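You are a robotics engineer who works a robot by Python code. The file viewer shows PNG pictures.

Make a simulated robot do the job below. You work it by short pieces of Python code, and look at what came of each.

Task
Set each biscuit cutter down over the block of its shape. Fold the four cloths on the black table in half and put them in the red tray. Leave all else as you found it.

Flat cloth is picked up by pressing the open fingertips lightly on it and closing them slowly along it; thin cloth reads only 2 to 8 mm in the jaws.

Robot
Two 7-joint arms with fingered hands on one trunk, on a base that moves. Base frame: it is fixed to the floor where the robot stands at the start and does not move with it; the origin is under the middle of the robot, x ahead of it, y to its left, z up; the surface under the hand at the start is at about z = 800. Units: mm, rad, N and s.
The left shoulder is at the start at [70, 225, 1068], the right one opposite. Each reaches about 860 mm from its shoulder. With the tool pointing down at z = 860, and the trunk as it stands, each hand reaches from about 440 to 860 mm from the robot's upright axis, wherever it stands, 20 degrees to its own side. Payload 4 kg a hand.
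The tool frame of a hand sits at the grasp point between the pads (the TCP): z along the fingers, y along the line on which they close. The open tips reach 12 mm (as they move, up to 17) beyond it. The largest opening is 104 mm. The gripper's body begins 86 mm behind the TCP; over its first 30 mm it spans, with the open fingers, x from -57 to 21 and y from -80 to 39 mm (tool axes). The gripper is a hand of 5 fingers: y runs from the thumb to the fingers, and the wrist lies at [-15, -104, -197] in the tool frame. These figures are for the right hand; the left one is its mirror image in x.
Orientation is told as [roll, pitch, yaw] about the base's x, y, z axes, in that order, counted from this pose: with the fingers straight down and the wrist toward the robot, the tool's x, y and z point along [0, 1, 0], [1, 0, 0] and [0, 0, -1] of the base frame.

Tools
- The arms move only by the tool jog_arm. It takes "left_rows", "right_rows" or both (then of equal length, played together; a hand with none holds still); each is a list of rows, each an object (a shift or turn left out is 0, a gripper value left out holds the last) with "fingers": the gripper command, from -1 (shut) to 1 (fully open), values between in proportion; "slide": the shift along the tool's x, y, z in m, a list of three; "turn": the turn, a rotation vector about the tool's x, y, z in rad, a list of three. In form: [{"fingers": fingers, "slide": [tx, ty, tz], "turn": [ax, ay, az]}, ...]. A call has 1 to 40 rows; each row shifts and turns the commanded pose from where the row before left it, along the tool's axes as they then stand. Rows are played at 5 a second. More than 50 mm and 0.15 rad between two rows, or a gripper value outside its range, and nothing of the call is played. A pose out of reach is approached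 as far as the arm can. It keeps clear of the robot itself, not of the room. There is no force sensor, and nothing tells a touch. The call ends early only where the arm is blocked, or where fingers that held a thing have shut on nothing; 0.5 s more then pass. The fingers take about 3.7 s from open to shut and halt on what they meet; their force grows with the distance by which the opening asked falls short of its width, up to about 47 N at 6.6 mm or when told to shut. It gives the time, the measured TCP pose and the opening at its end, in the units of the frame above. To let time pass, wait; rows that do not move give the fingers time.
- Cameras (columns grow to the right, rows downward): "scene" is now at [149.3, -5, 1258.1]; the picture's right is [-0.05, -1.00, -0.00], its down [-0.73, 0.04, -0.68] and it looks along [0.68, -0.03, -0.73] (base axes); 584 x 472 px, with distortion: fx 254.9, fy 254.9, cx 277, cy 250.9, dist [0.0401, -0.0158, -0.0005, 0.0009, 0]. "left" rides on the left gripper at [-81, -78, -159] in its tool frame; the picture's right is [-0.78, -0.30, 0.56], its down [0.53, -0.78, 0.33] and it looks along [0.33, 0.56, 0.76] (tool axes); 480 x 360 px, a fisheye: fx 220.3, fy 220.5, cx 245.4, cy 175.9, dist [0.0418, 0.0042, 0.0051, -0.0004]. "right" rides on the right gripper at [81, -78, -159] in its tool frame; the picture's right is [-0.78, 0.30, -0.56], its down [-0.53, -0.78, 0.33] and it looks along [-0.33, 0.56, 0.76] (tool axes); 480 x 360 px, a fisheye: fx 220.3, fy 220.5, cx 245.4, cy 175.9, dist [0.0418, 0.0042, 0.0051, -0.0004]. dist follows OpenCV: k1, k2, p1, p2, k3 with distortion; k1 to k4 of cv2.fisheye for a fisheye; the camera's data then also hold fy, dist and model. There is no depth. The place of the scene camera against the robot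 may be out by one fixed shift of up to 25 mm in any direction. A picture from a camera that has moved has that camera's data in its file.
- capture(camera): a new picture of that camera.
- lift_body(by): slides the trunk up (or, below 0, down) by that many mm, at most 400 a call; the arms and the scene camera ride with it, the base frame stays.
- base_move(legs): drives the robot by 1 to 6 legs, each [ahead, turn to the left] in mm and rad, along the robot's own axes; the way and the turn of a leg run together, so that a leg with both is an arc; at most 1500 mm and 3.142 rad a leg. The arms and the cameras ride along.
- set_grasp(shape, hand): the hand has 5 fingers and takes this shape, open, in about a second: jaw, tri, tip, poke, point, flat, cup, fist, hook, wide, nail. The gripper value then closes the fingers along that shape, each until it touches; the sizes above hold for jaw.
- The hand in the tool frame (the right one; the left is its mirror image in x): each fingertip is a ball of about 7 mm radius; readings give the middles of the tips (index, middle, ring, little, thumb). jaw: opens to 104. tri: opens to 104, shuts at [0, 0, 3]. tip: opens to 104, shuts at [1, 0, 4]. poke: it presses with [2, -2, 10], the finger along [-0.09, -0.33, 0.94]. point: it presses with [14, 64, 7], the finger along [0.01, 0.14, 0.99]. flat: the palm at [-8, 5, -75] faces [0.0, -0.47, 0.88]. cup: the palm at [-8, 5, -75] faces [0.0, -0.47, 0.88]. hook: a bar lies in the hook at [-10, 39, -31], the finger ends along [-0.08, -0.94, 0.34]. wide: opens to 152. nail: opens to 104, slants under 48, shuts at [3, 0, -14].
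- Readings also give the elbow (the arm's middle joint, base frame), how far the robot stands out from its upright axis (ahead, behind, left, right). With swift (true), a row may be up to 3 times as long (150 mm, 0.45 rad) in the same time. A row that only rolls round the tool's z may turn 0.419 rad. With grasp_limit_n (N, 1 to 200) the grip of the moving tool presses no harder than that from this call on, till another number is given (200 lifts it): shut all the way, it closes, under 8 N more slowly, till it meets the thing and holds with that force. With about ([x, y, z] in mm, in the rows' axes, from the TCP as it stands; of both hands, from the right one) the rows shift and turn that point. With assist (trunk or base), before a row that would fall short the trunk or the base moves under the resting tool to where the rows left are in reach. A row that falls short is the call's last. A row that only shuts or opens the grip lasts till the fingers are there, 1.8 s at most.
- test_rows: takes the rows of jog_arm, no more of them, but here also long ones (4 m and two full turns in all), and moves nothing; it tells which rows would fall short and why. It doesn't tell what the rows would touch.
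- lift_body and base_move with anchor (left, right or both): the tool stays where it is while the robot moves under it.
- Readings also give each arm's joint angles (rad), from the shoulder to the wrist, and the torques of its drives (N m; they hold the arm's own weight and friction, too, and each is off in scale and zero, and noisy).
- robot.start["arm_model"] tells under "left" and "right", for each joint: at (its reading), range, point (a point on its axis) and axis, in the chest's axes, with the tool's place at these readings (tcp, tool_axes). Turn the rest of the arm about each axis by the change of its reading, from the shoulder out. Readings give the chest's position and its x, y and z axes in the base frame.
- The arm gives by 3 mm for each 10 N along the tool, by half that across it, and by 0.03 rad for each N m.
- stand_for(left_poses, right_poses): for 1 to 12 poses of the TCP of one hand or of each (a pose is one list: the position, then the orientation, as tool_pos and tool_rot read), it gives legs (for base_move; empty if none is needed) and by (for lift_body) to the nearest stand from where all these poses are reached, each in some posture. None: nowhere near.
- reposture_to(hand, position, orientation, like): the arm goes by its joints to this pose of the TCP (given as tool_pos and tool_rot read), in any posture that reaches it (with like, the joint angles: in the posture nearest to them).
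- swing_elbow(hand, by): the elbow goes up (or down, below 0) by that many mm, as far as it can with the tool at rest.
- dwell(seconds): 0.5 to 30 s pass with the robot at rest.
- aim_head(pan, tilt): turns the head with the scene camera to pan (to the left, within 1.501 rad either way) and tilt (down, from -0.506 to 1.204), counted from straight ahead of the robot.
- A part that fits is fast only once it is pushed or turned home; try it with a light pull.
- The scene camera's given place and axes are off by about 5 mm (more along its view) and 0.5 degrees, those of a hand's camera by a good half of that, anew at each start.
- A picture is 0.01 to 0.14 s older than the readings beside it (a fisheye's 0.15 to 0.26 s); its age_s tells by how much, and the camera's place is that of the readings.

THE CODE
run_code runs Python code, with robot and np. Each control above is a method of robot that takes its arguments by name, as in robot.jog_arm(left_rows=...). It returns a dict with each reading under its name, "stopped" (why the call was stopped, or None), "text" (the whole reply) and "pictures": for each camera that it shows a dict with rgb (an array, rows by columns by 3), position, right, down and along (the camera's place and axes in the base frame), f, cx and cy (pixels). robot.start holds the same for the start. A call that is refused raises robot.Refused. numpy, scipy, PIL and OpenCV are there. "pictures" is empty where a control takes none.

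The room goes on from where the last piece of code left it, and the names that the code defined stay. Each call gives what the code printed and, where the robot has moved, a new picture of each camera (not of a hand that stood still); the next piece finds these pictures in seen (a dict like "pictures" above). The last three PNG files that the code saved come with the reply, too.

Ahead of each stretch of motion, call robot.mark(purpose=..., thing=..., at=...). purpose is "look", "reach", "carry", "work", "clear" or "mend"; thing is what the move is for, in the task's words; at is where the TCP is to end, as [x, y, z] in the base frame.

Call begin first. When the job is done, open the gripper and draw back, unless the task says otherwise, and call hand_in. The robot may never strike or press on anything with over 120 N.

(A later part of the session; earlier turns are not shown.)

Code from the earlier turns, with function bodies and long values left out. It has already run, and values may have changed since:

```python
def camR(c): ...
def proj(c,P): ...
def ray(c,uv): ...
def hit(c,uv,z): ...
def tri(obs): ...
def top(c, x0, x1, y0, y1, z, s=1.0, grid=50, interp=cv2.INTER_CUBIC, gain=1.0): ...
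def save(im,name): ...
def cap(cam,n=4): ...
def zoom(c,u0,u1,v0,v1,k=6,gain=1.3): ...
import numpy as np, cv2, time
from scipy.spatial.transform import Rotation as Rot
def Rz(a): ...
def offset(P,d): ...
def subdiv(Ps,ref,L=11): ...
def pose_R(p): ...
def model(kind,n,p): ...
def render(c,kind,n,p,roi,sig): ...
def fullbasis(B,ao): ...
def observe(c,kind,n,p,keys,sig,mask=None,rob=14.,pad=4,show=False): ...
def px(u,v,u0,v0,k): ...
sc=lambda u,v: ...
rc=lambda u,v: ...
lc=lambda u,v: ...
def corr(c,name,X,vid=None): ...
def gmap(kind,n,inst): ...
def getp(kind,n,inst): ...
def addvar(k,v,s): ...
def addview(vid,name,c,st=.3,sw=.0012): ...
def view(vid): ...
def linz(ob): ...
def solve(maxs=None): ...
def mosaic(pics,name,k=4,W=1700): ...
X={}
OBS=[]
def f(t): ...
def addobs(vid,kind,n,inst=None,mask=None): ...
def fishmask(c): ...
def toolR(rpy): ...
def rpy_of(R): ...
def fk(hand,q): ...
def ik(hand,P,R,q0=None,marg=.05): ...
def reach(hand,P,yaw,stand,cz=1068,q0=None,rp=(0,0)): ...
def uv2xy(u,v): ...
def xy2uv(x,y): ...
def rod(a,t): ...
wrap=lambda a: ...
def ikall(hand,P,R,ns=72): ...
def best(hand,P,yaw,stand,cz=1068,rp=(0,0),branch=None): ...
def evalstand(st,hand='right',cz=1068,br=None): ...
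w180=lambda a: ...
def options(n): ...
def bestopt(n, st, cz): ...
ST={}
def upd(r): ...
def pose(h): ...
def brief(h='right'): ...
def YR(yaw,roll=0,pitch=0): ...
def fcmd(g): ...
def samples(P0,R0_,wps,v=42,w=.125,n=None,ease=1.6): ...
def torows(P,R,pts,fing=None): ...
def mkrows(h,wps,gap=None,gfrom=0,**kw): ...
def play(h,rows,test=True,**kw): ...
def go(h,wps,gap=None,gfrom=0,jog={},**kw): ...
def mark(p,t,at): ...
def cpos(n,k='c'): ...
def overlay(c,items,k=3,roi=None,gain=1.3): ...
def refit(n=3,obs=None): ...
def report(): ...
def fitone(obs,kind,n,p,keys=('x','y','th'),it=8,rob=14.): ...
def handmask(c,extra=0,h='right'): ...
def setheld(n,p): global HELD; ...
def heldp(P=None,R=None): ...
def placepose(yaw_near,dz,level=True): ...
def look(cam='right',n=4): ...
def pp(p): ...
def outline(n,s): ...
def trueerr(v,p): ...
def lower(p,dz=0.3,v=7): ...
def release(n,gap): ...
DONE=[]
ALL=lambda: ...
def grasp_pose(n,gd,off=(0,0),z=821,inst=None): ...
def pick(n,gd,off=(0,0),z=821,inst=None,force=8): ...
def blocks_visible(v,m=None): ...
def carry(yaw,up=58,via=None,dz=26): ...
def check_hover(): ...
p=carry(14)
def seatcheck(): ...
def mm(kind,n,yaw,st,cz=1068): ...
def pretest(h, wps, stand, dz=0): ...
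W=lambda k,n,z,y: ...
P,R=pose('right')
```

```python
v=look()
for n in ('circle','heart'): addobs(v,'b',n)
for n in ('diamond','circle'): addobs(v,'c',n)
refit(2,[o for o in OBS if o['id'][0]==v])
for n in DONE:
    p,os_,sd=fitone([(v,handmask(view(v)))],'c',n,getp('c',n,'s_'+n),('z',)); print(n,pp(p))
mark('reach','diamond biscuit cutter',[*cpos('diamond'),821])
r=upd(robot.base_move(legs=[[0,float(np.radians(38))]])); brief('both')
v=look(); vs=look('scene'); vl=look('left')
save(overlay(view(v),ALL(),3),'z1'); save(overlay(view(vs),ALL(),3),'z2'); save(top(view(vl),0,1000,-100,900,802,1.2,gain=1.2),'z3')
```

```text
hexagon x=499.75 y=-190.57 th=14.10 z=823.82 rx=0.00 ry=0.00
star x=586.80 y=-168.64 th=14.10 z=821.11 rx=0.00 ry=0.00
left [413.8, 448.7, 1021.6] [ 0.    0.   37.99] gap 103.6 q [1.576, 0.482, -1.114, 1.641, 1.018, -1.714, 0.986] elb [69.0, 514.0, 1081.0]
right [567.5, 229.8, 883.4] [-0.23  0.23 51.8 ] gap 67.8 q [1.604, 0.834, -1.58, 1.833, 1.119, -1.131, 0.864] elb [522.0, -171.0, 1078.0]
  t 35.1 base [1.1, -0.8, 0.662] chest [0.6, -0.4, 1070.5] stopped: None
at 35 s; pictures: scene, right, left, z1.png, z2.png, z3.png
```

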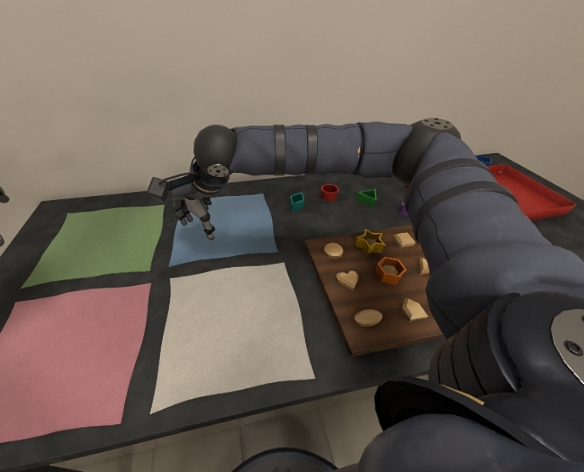

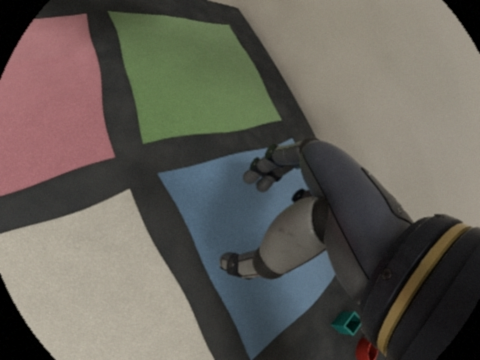

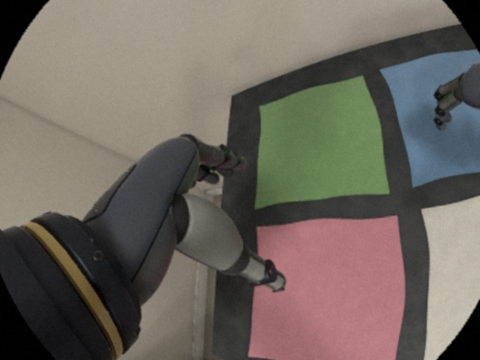

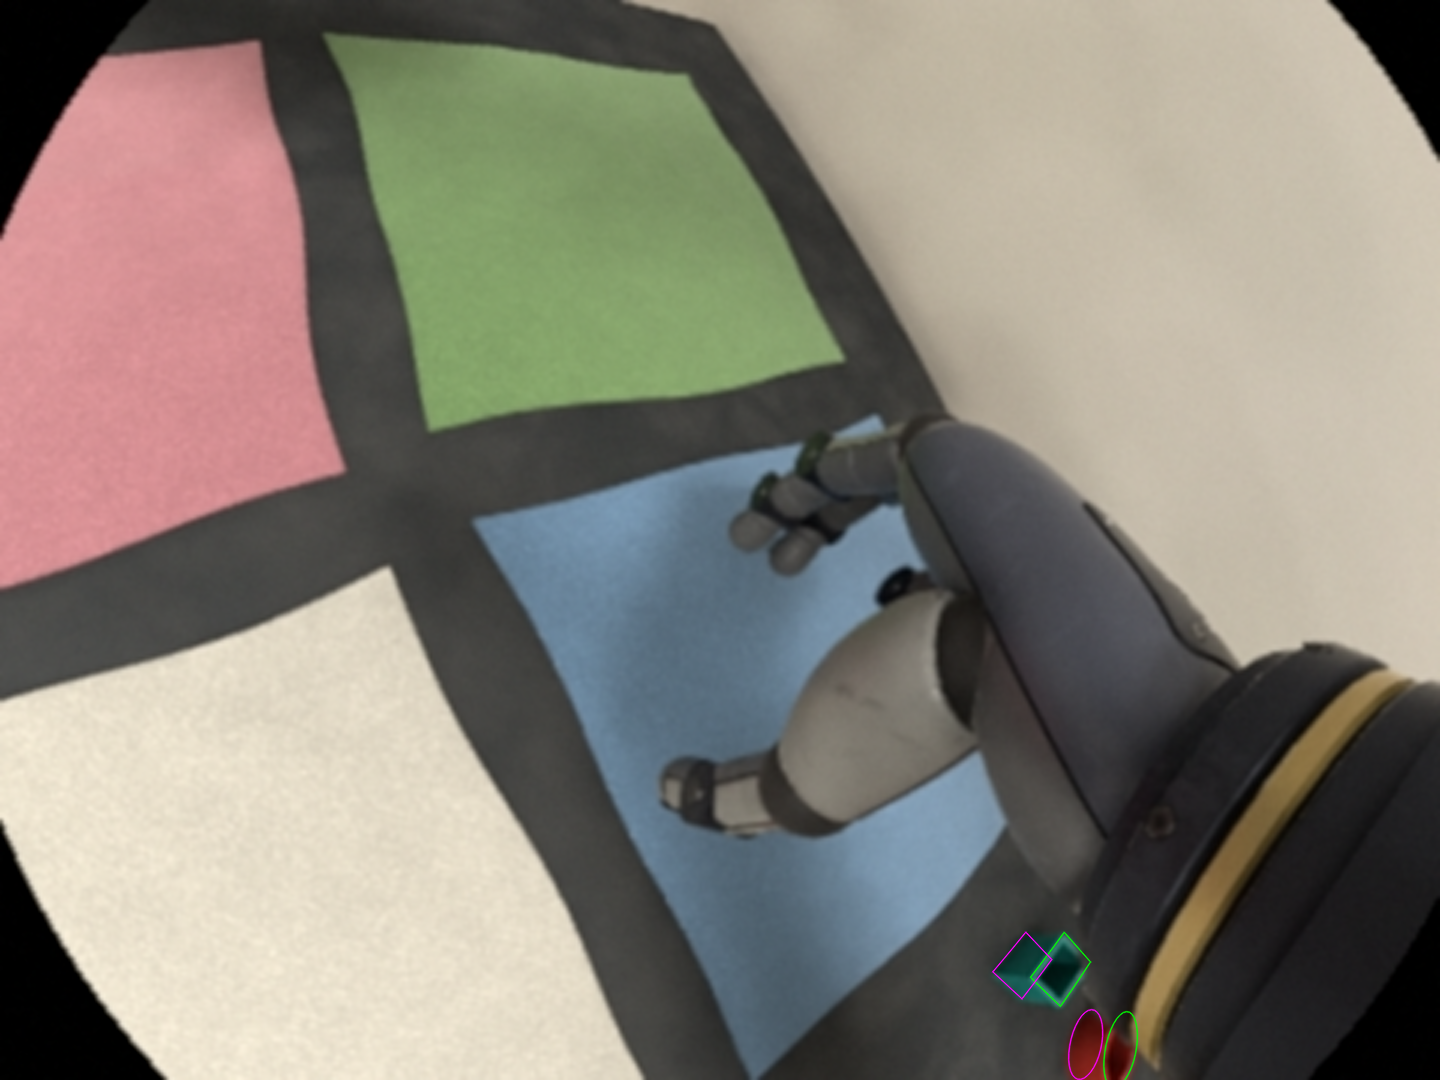

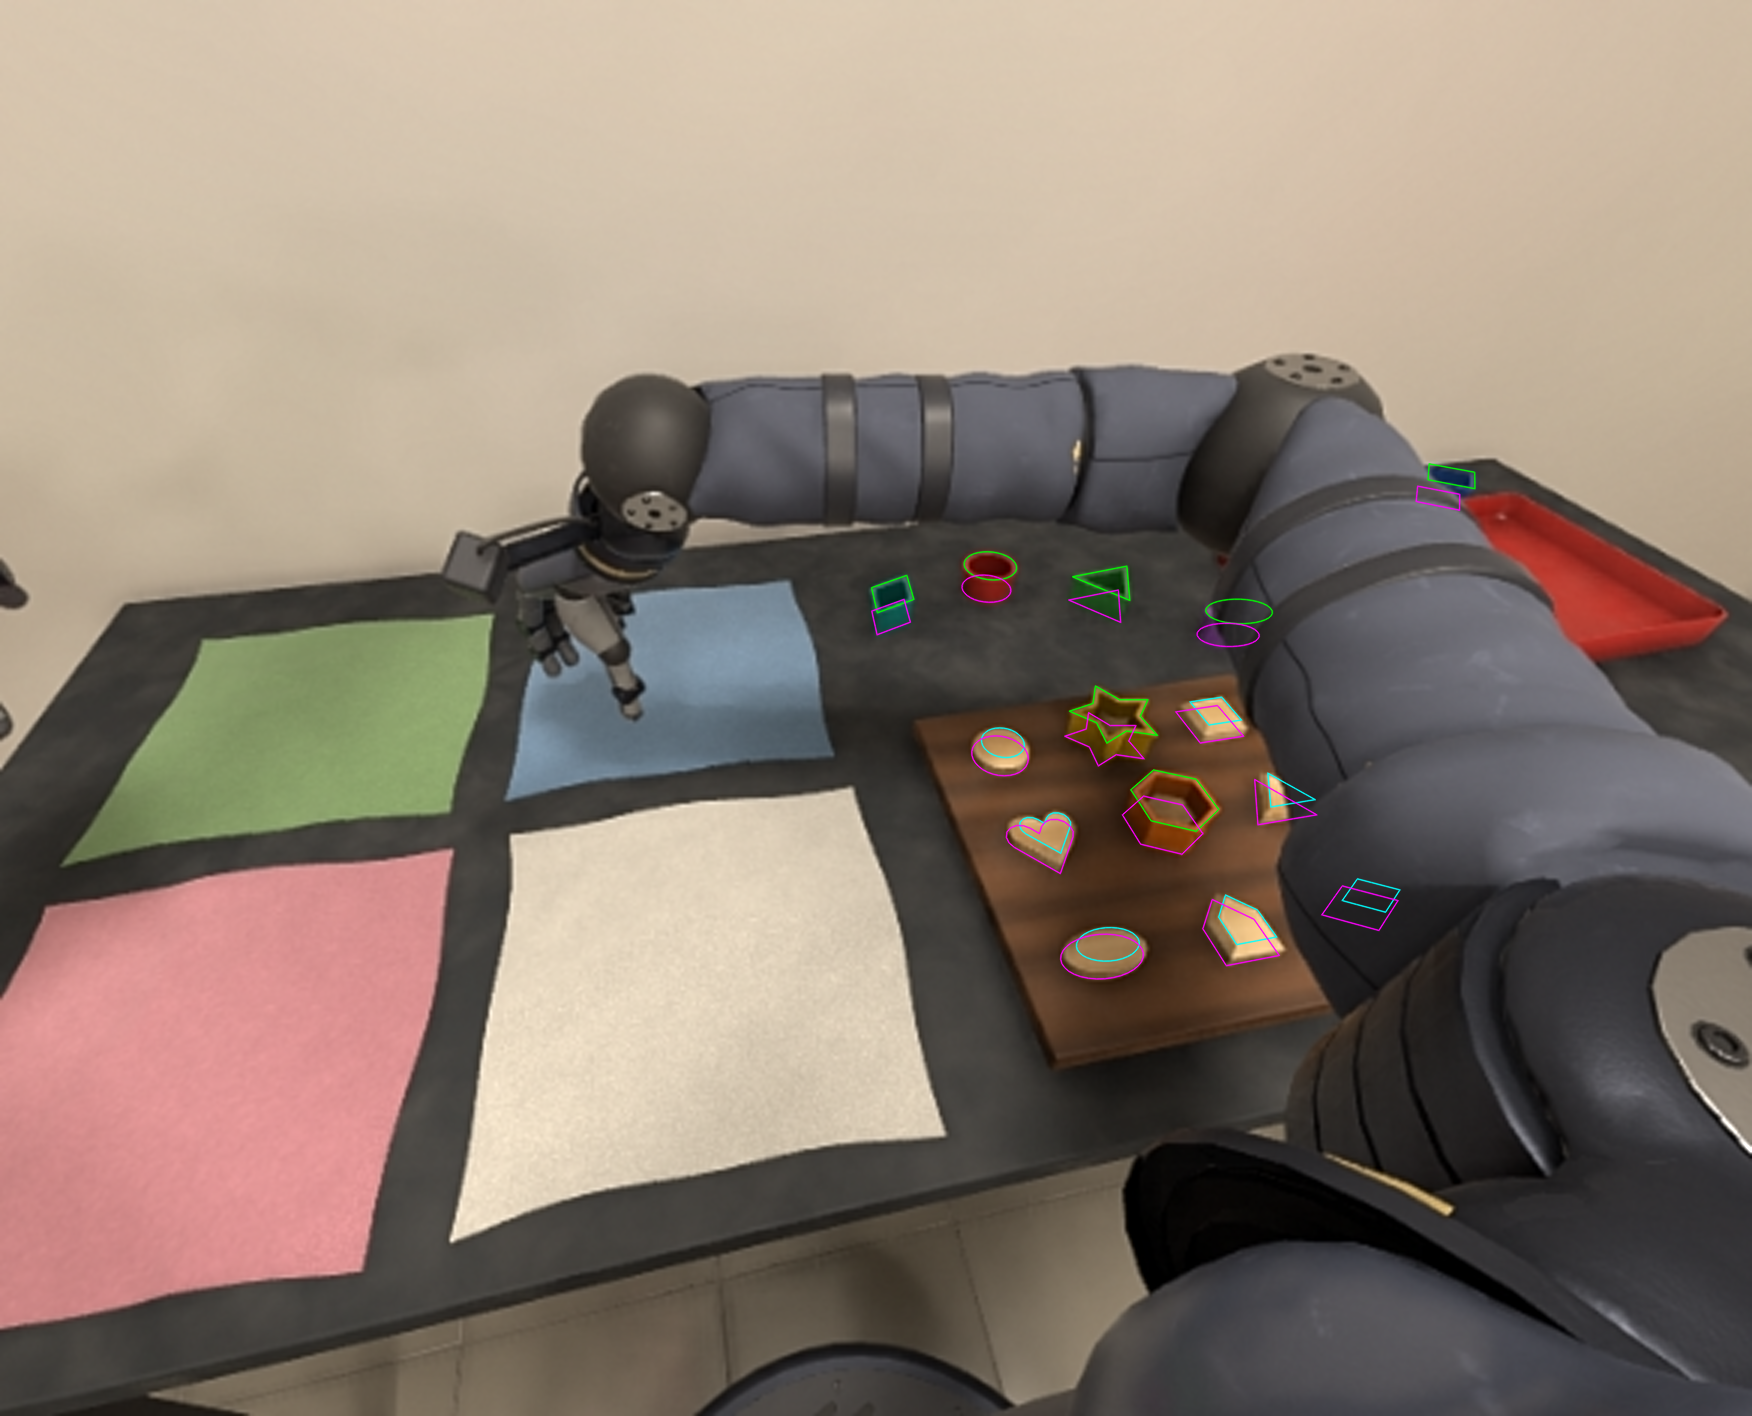

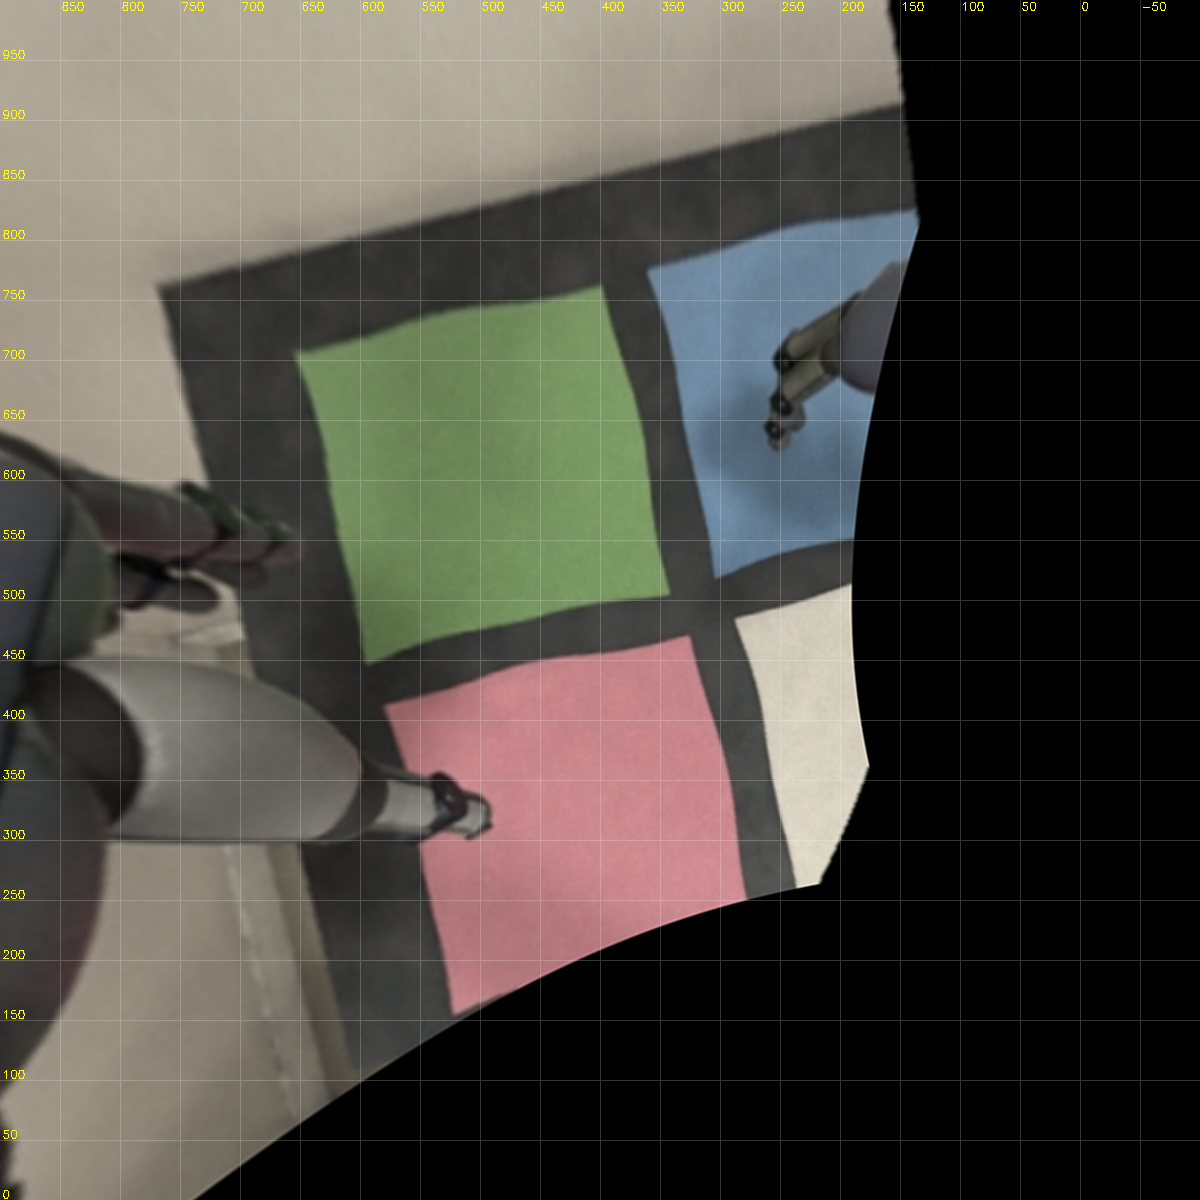

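```python
CL_views=(v,vs,vl)
def approach(n,gd,off=(0,0),gap=None,pre=None,up=58,z=821,extra_obs=(),v=42):
    P,R=pose('right'); G,RG=grasp_pose(n,gd,off,z); mark('reach',n+' biscuit cutter',G)
    d=(G-P)*[1,1,0]; e=d/np.linalg.norm(d); Rm=lambda t:Rot.from_rotvec(Rot.from_matrix(RG@R.T).as_rotvec()*t).as_matrix()@R
    wps=[]
    if P[2]<865: wps=[(P+[0,0,26],R),((P+e*35)*[1,1,0]+[0,0,888],Rm(.1))]
    wps+=(pre or [])+[(G-e*28+[0,0,up],Rm(.95)),(G+[0,0,37],RG)]
    if go('right',wps,v=v,gap=gap,gfrom=3 if P[2]<865 else 0) is None: return
    vv=look(); obs=[addobs(vv,'c',n,mask=handmask(view(vv)))]+[addobs(vv,k,b) for k,b in extra_obs]
    old=cpos(n).copy(); save(overlay(view(vv),ALL(),3),'z1')
    refit(4,obs); print(n,old,'->',cpos(n),np.degrees(X[f'c_{n}.th']),[round(o['rms'],1) for o in obs]); mosaic([obs[0]['pic']],'z2',4)
    return vv
v=approach('diamond',32.1,(3,2),gap=58)
```

```text
right [770.2, 2.6, 857.7] [-0.11 -0.17 97.69] gap 58.1 q [1.459, 0.984, -1.382, 0.792, 2.08, -1.393, -1.292] elb [512.0, -221.0, 1049.0]
  t 37.6 base [1.1, -0.8, 0.662] chest [0.2, 0.0, 1067.7] stopped: None
diamond [774.48727177   1.30533554] -> [774.59663954   1.03919623] 65.72156721203139 [np.float64(2.9)]
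at 38 s; pictures: scene, right, z1.png, z2.png
```

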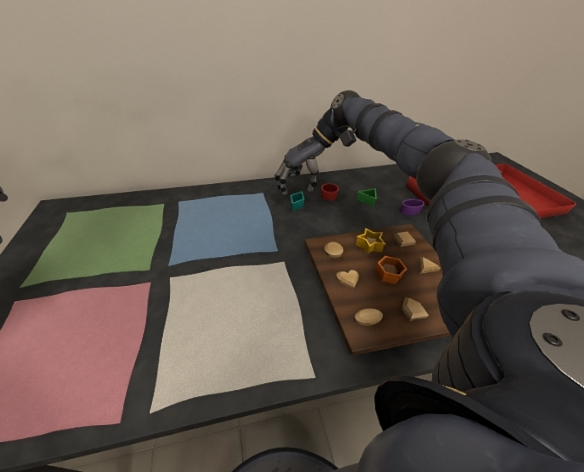

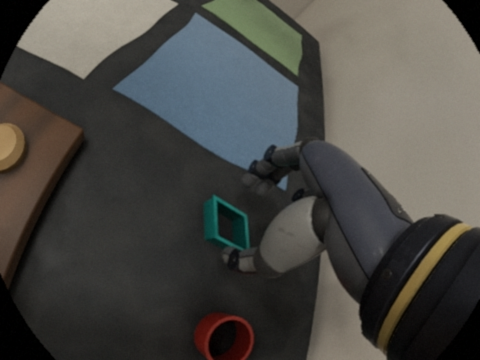

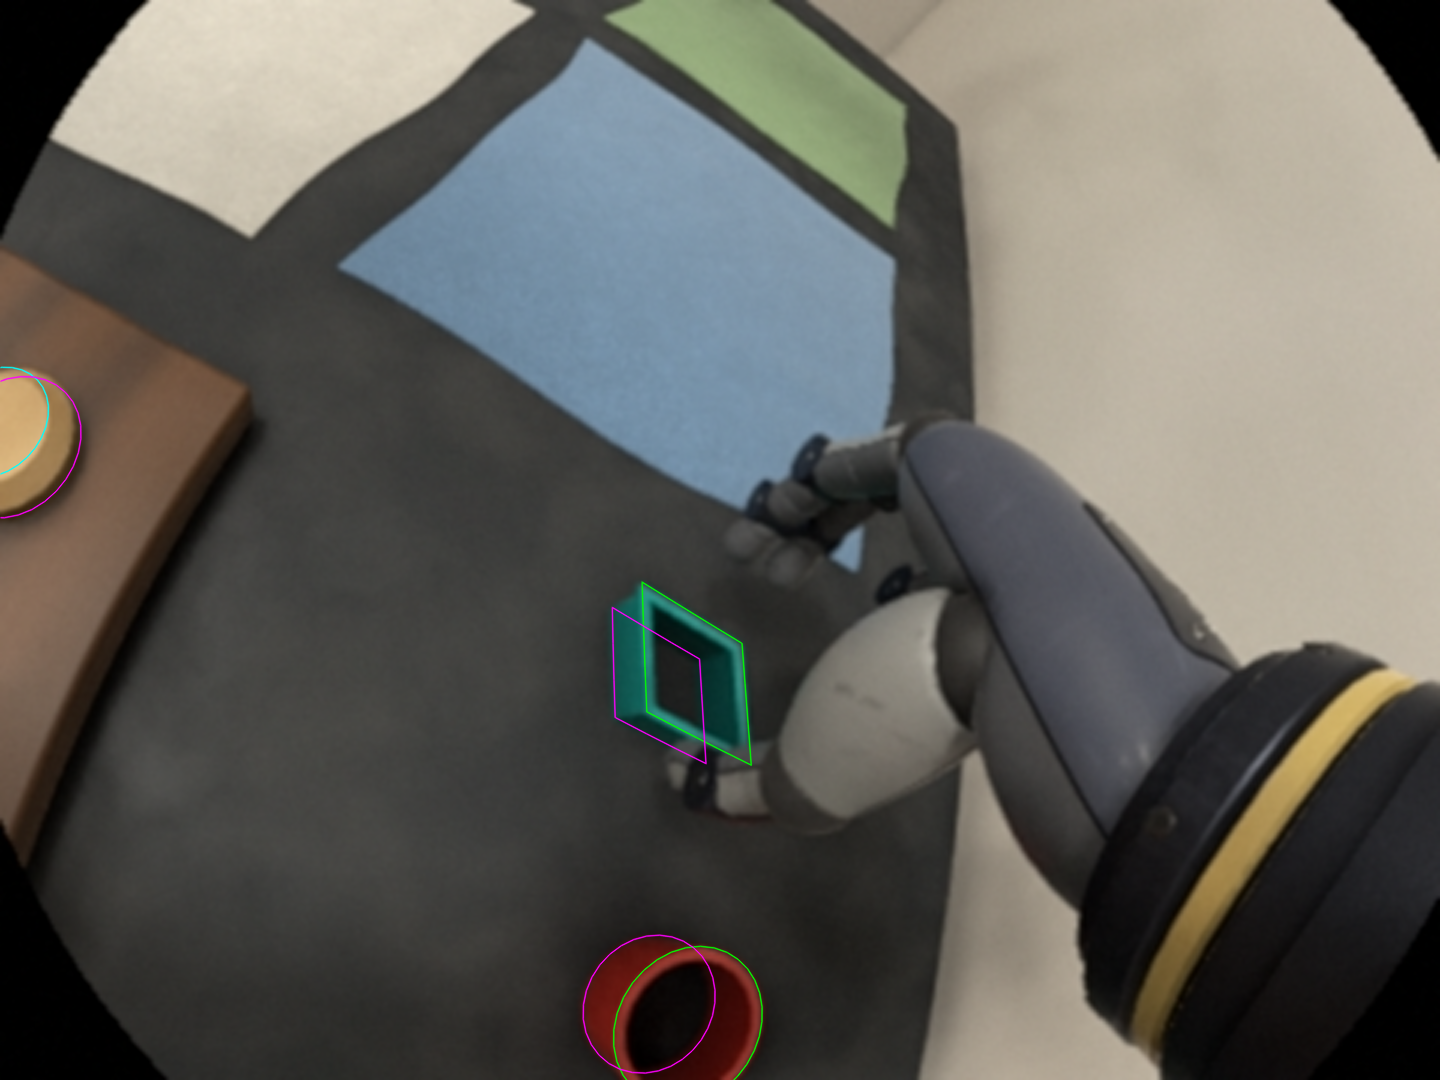

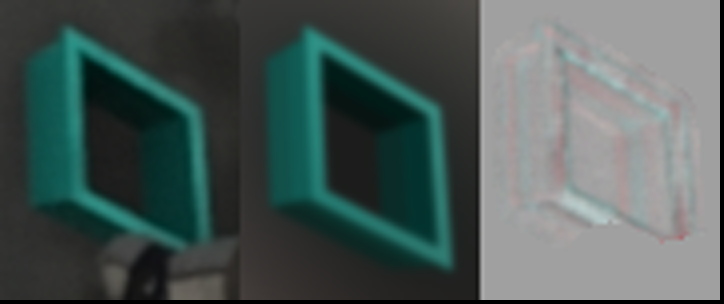

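```python
o=addobs(v,'c','circle'); refit(2,[o])
pick('diamond',32.1,(3,2))
```

```text
right [771.9, 3.2, 821.6] [-0.11  0.29 98.09] gap 58.1 q [1.388, 0.958, -1.367, 0.75, 2.082, -1.356, -1.347] elb [513.0, -213.0, 1034.0]
  t 39.0 base [1.1, -0.8, 0.662] chest [0.3, 0.1, 1067.7] stopped: None
before closing x=774.62 y=1.59 th=65.92 z=802.09 rx=0.00 ry=0.00 2.8847225901014086
right [772.1, 2.9, 821.2] [-0.11  0.11 97.92] gap 31.0 q [1.386, 0.958, -1.367, 0.75, 2.086, -1.353, -1.347] elb [513.0, -214.0, 1034.0]
  t 40.9 base [1.1, -0.8, 0.662] chest [0.3, 0.0, 1067.7] stopped: None
[[7.8, 21.2, 4.8], [-8.3, 20.9, 3.8], [-25.5, -6.6, -59.5], [-36.1, -7.2, -66.3], [0.0, -25.2, 3.4]]
flat x=775.04 y=2.30 th=65.46 z=802.09 rx=0.00 ry=0.00 3.333323139907975
free x=774.52 y=2.43 th=66.06 z=801.91 rx=0.13 ry=1.26 3.269697826222847
in hand t [-2.79 -0.96 19.11] rot [  0.16  -0.04 -32.46]
at 41 s; pictures: scene, right, z1.png, z2.png
```

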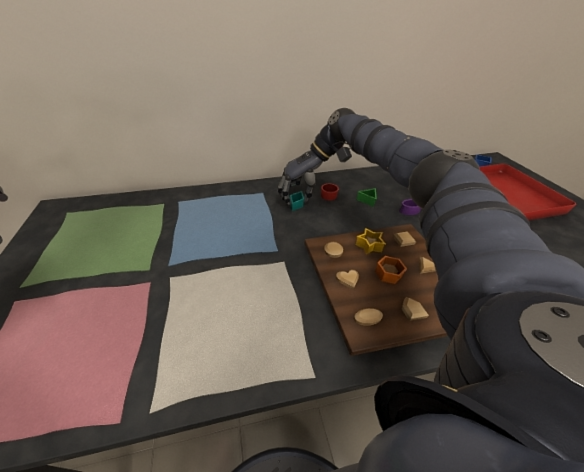

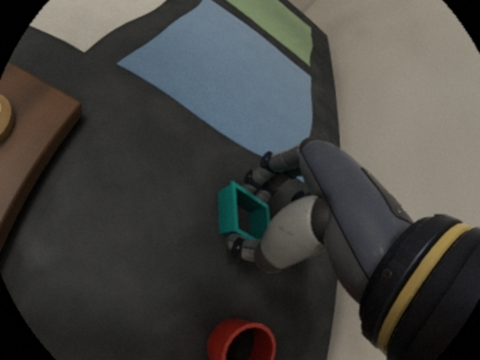

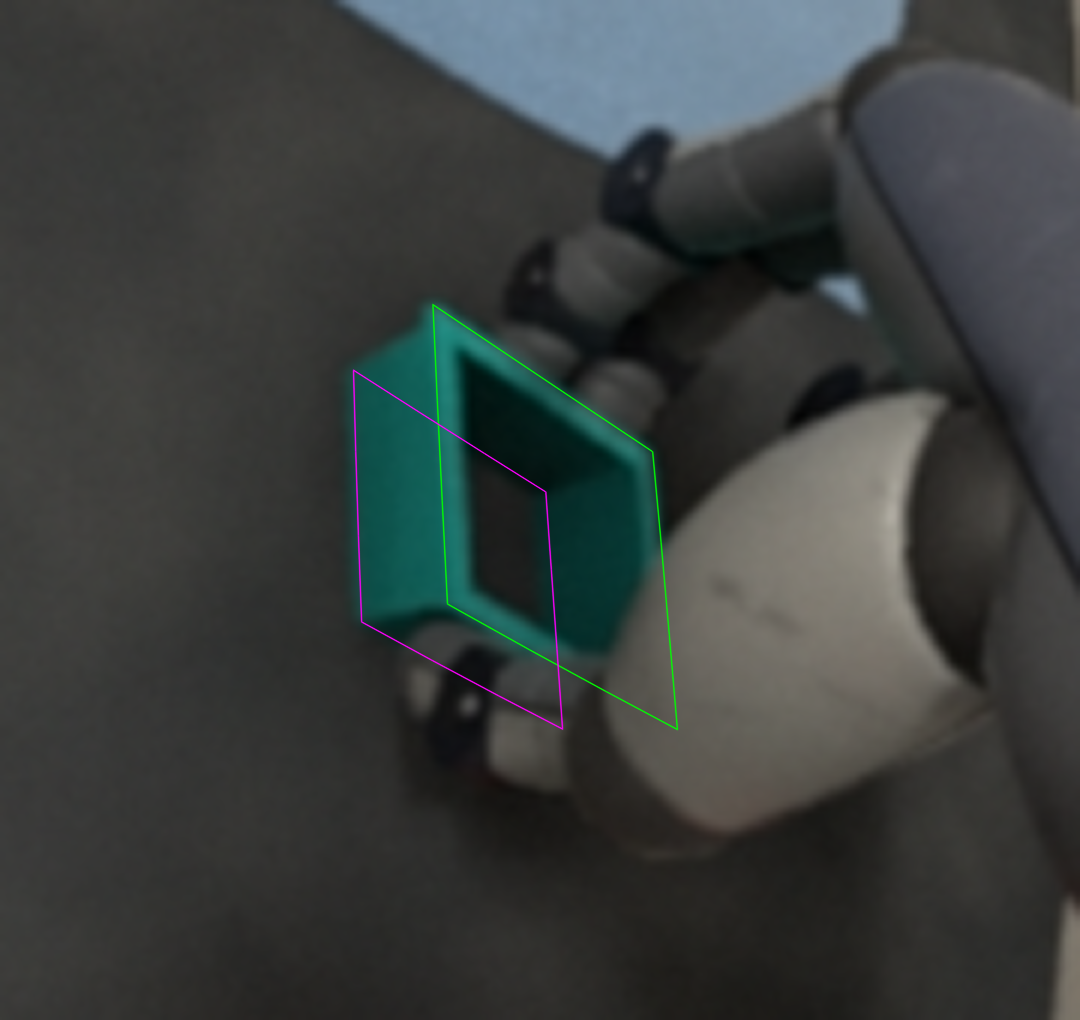

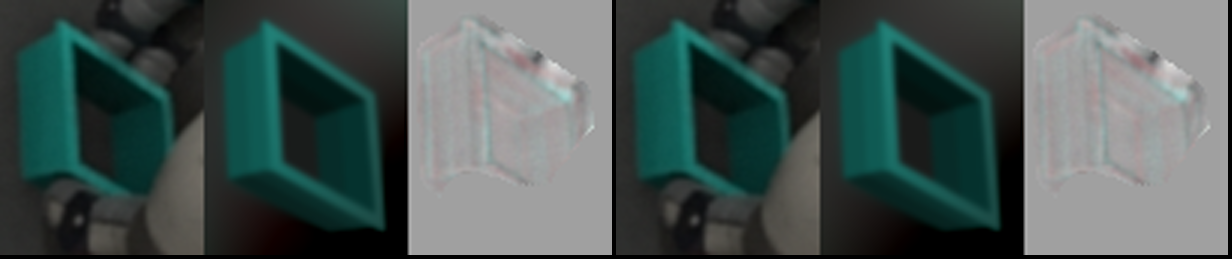

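```python
p=carry(46,up=72)
```

```text
to [ 433.2 -297.6  865.5] [-0.1  0.1 46.6]
right [432.1, -297.2, 867.3] [ 0.11  0.29 46.52] gap 30.8 q [-0.81, 0.452, 1.588, 2.274, 1.614, -1.735, -0.525] elb [129.0, -391.0, 872.0]
  t 45.8 base [1.1, -0.8, 0.662] chest [0.2, 0.0, 1070.4] stopped: None
['circle', 'oval', 'house', 'heart'] [np.float64(3.9), np.float64(3.2), np.float64(3.7), np.float64(4.3)] view shift [ 0.02 -0.16  0.17  0.23 -0.75 -0.61]
pred x=433.37 y=-299.86 th=14.07 z=848.19 rx=0.03 ry=0.28
fit  x=433.30 y=-299.64 th=14.20 z=848.19 rx=0.03 ry=0.28 4.811871843260451
fit6 x=432.45 y=-298.99 th=15.38 z=849.46 rx=1.99 ry=0.14 4.763712968164464
block [ 434.53282033 -300.33496832]
at 46 s; pictures: scene, right, z1.png, z2.png
```

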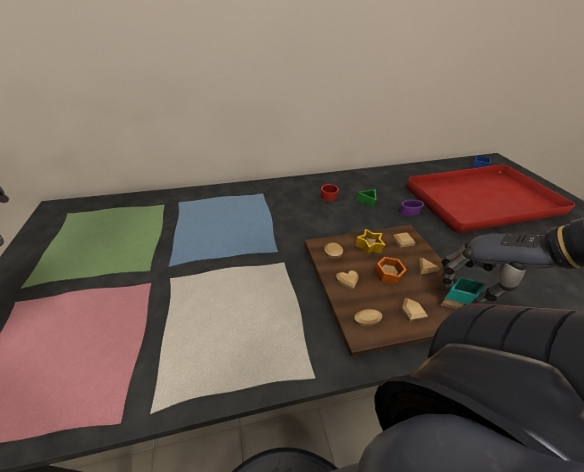

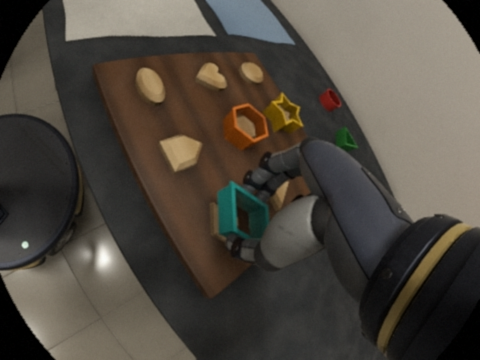

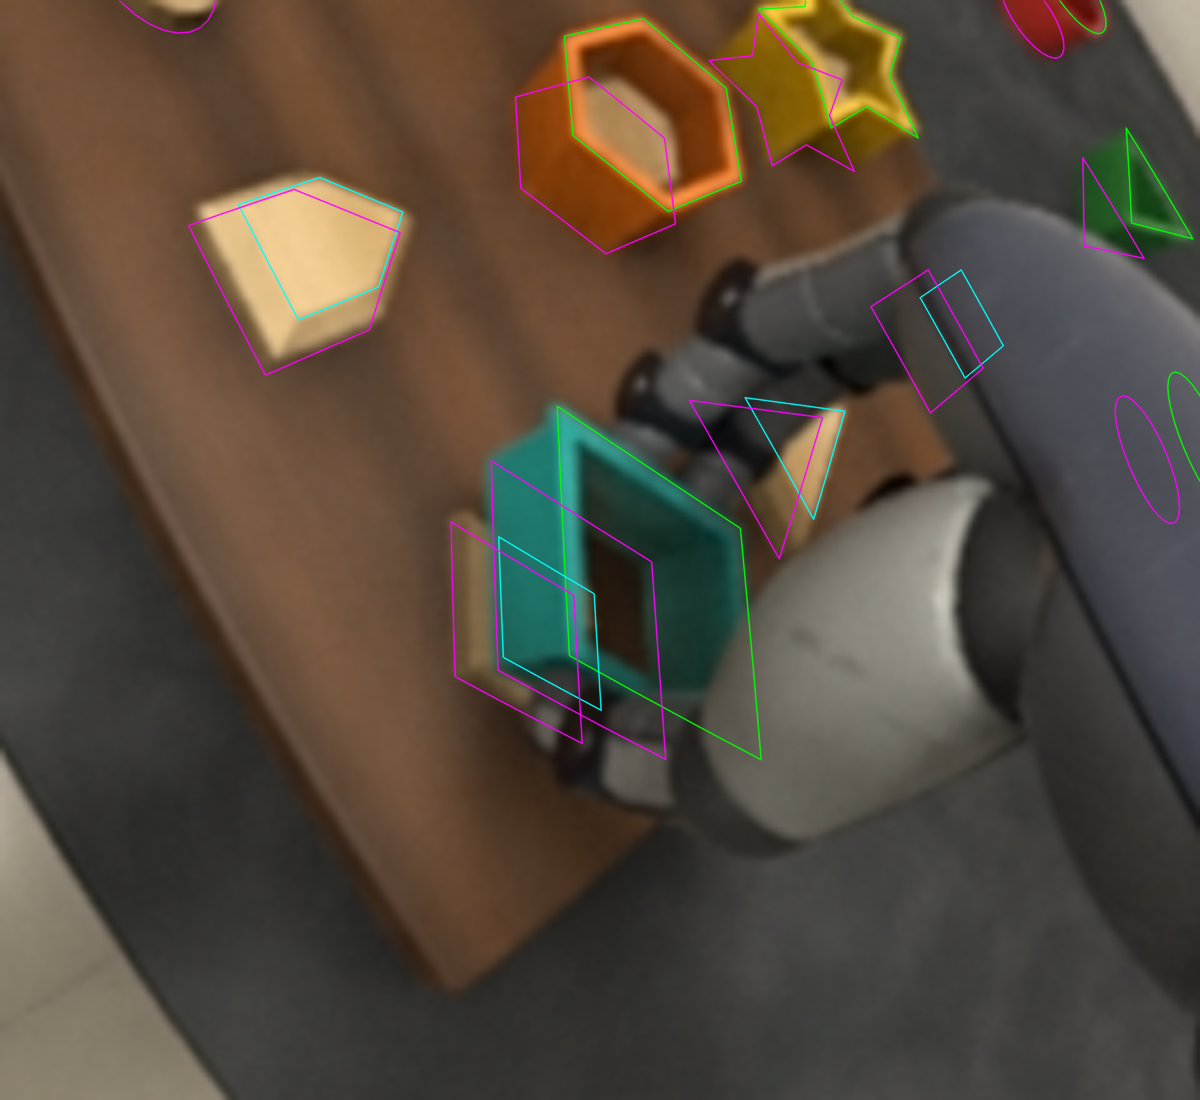

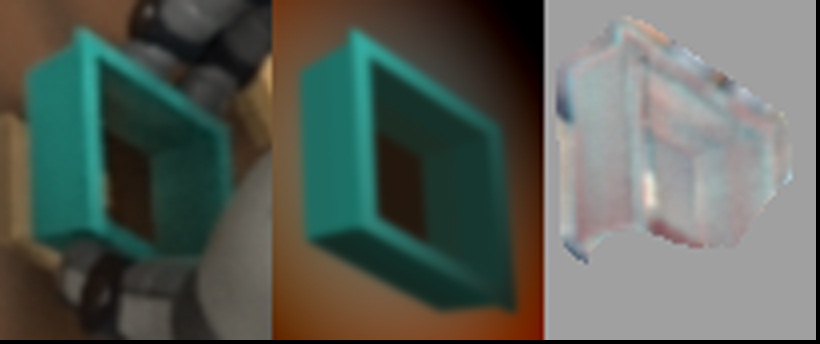

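```python
lower(p); v=seatcheck()
```

```text
shift [  1.23  -0.7  -27.56] turn -0.1
right [434.0, -298.2, 840.0] [-0.17  0.   46.52] gap 30.8 q [-0.791, 0.393, 1.517, 2.264, 1.548, -1.693, -0.599] elb [117.0, -378.0, 861.0]
  t 47.3 base [1.1, -0.8, 0.662] chest [-0.1, 0.1, 1070.4] stopped: None
pred x=435.41 y=-300.85 th=14.07 z=820.90 rx=0.04 ry=-0.12
fit  x=434.83 y=-300.55 th=14.23 z=820.90 rx=0.04 ry=-0.12 5.09953986584047 block [ 434.53282033 -300.33496832]
at 47 s; pictures: scene, right, z1.png
```

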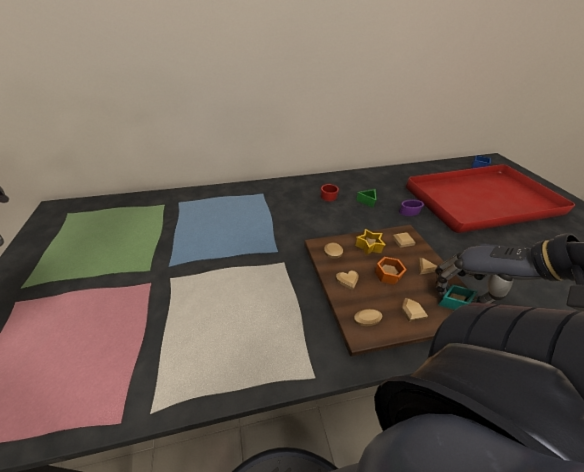

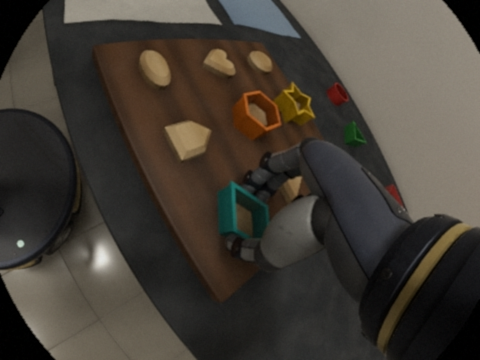

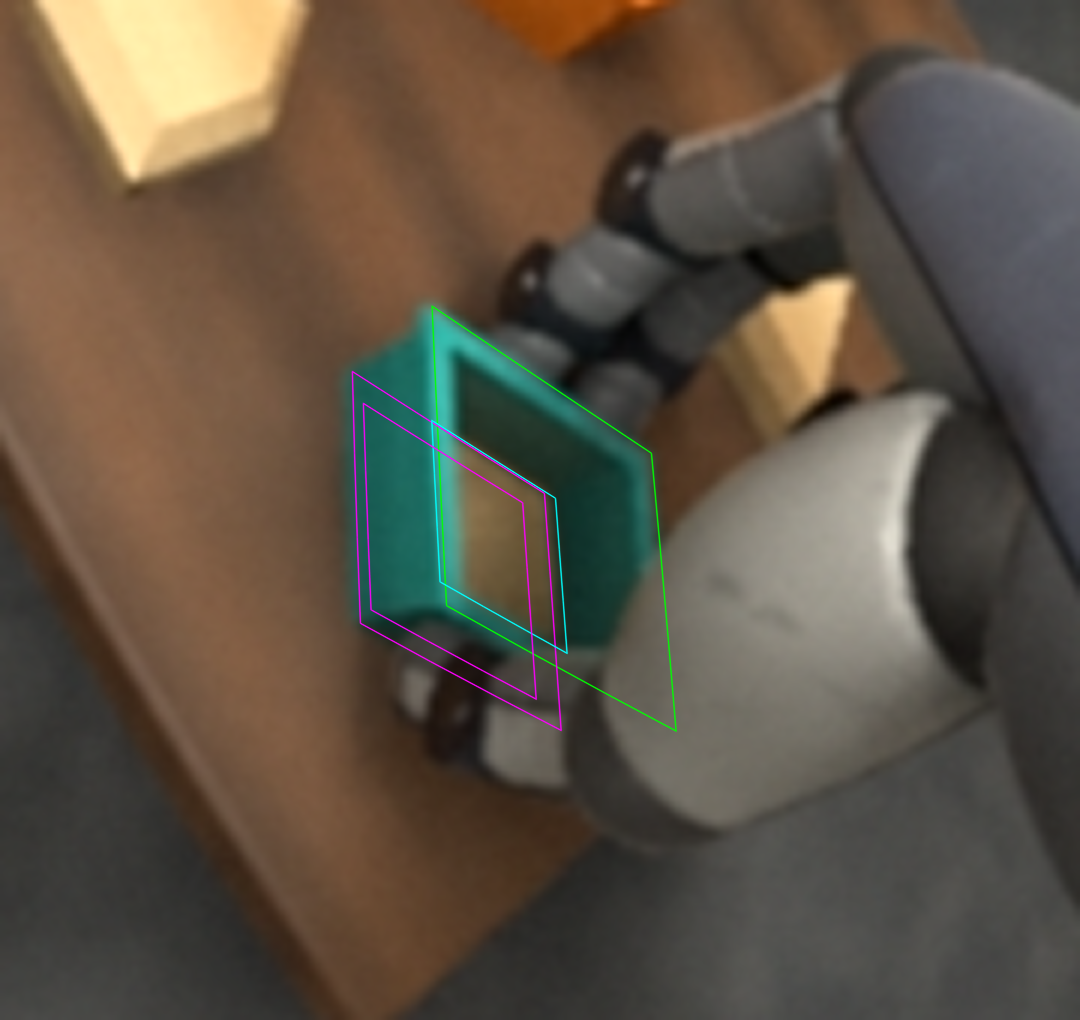

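```python
release('diamond',64)
def elbowpath(h,pts):
    q=np.array(ST[h+'_joint angles']); cp=np.array(ST['chest position']); Rb=Rz(ST['robot x, y, heading'][2]); out=[]
    for p,r in pts:
        q,e=ik(h,Rb.T@(p-cp),Rb.T@r,q); el=Rb@fk(h,q)[2][3]+cp; out.append([*xy2uv(*el[:2]),el[2],e,*q])
    return np.array(out)
P,R=pose('right'); G,RG=grasp_pose('triangle',0,(0,4))
np.set_printoptions(suppress=True,linewidth=200)
print(np.round(elbowpath('right',samples(P,R,[(P+[0,0,30],R),(P+[40,10,70],YR(38)),(G+[-30,0,70],RG),(G+[0,0,37],RG)])),1))
```

```text
gap 64.7 [[9.5, 38.1, 4.4], [-8.0, 38.3, 4.5], [-24.9, -6.0, -55.9], [-35.6, -8.2, -62.8], [-0.3, -41.0, 2.9]] None
[[  27.  -404.3  867.     0.    -0.8    0.4    1.6    2.3    1.6   -1.7   -0.6]
 [  47.3 -427.7  883.3    0.    -0.8    0.5    1.6    2.3    1.6   -1.7   -0.4]
 [  71.9 -446.7  897.7    0.    -0.8    0.6    1.6    2.3    1.6   -1.7   -0.2]
 [  87.2 -455.6  905.2    0.    -0.8    0.7    1.5    2.2    1.5   -1.6   -0.1]
 [ 101.8 -463.3  913.3    0.    -0.8    0.8    1.5    2.2    1.4   -1.6    0. ]
 [ 117.3 -470.5  922.2    0.    -0.8    0.8    1.4    2.2    1.3   -1.6    0.2]
 [ 134.2 -477.1  932.4    0.    -0.8    0.9    1.4    2.2    1.2   -1.6    0.4]
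 [ 152.9 -482.9  944.     0.    -0.8    0.9    1.3    2.2    1.1   -1.6    0.5]
 [ 173.3 -487.6  957.4    0.    -0.8    1.     1.3    2.2    1.    -1.6    0.7]
 [ 195.5 -490.7  972.8    0.    -0.8    1.1    1.2    2.1    0.9   -1.6    0.8]
 [ 219.2 -491.8  990.7    0.    -0.8    1.2    1.1    2.1    0.9   -1.6    1. ]
 [ 244.6 -490.2 1011.8    0.    -0.8    1.3    1.     2.     0.9   -1.6    1.1]
 [ 272.4 -484.8 1037.4    0.    -0.8    1.4    1.     1.9    0.9   -1.6    1.3]
 [ 305.  -472.1 1069.7    0.1   -0.8    1.6    0.9    1.7    0.9   -1.6    1.4]
 [ 336.4 -452.5 1098.6    0.1   -0.9    1.7    0.8    1.6    1.    -1.5    1.5]
 [ 359.  -434.6 1110.7    0.    -1.     1.8    0.8    1.4    1.1   -1.3    1.5]
 [ 367.5 -427.4 1111.9    0.4   -1.     1.8    0.8    1.4    1.1   -1.3    1.5]]
at 49 s; pictures: scene, right
```

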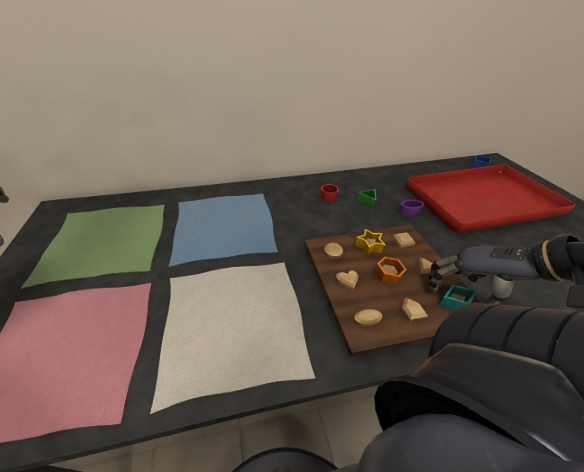

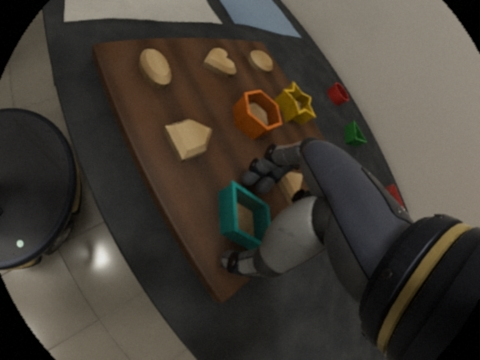

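```python
mark('reach','triangle biscuit cutter',G)
rows=mkrows('right',[(P+[0,0,28],R),(P+[35,8,55],YR(40)),(G+[-30,0,65],YR(-36)),(G+[0,0,37],RG)])
print(len(rows),robot.test_rows(right_rows=rows)['text'])
r=upd(robot.jog_arm(right_rows=rows[:8])); brief(); print(xy2uv(*ST['right_elbow'][:2]))
```

```text
15 every row is in reach
right fingertips at the last pose, as now bent (base frame): [[843.0, -235.0, 854.0], [833.0, -248.0, 854.0], [787.0, -232.0, 914.0], [779.0, -239.0, 920.0], [776.0, -191.0, 855.0]]
right [619.6, -246.4, 892.9] [ 0.   -0.17  1.09] gap 64.7 q [-0.717, 1.005, 1.157, 2.126, 0.983, -1.543, 0.579] elb [292.0, -423.0, 943.0]
  t 51.1 base [1.1, -0.8, 0.662] chest [0.2, 0.0, 1070.3] stopped: None
[ 180.99339023 -481.07628573]
at 51 s; pictures: scene, right
```

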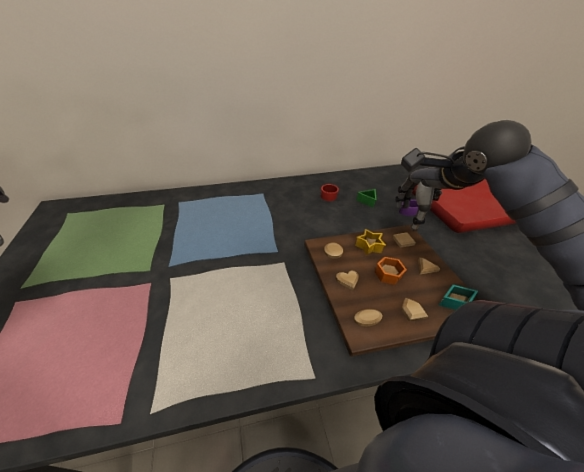

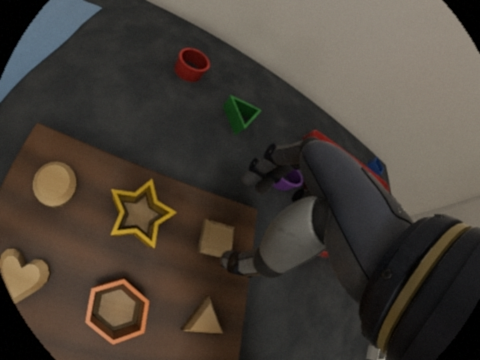

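```python
v=approach('triangle',0,(0,4),up=62)
```

```text
right [806.7, -215.7, 857.7] [ -0.23   0.   -39.48] gap 64.7 q [-0.899, 1.871, 0.623, 1.354, 1.154, -1.225, 1.517] elb [461.0, -322.0, 1125.0]
  t 53.2 base [1.1, -0.8, 0.662] chest [0.2, -0.1, 1070.2] stopped: None
triangle [ 804.62547035 -214.14371787] -> [ 804.45396879 -214.06837589] -39.90206626861493 [np.float64(3.0)]
at 53 s; pictures: scene, right, z1.png, z2.png
```

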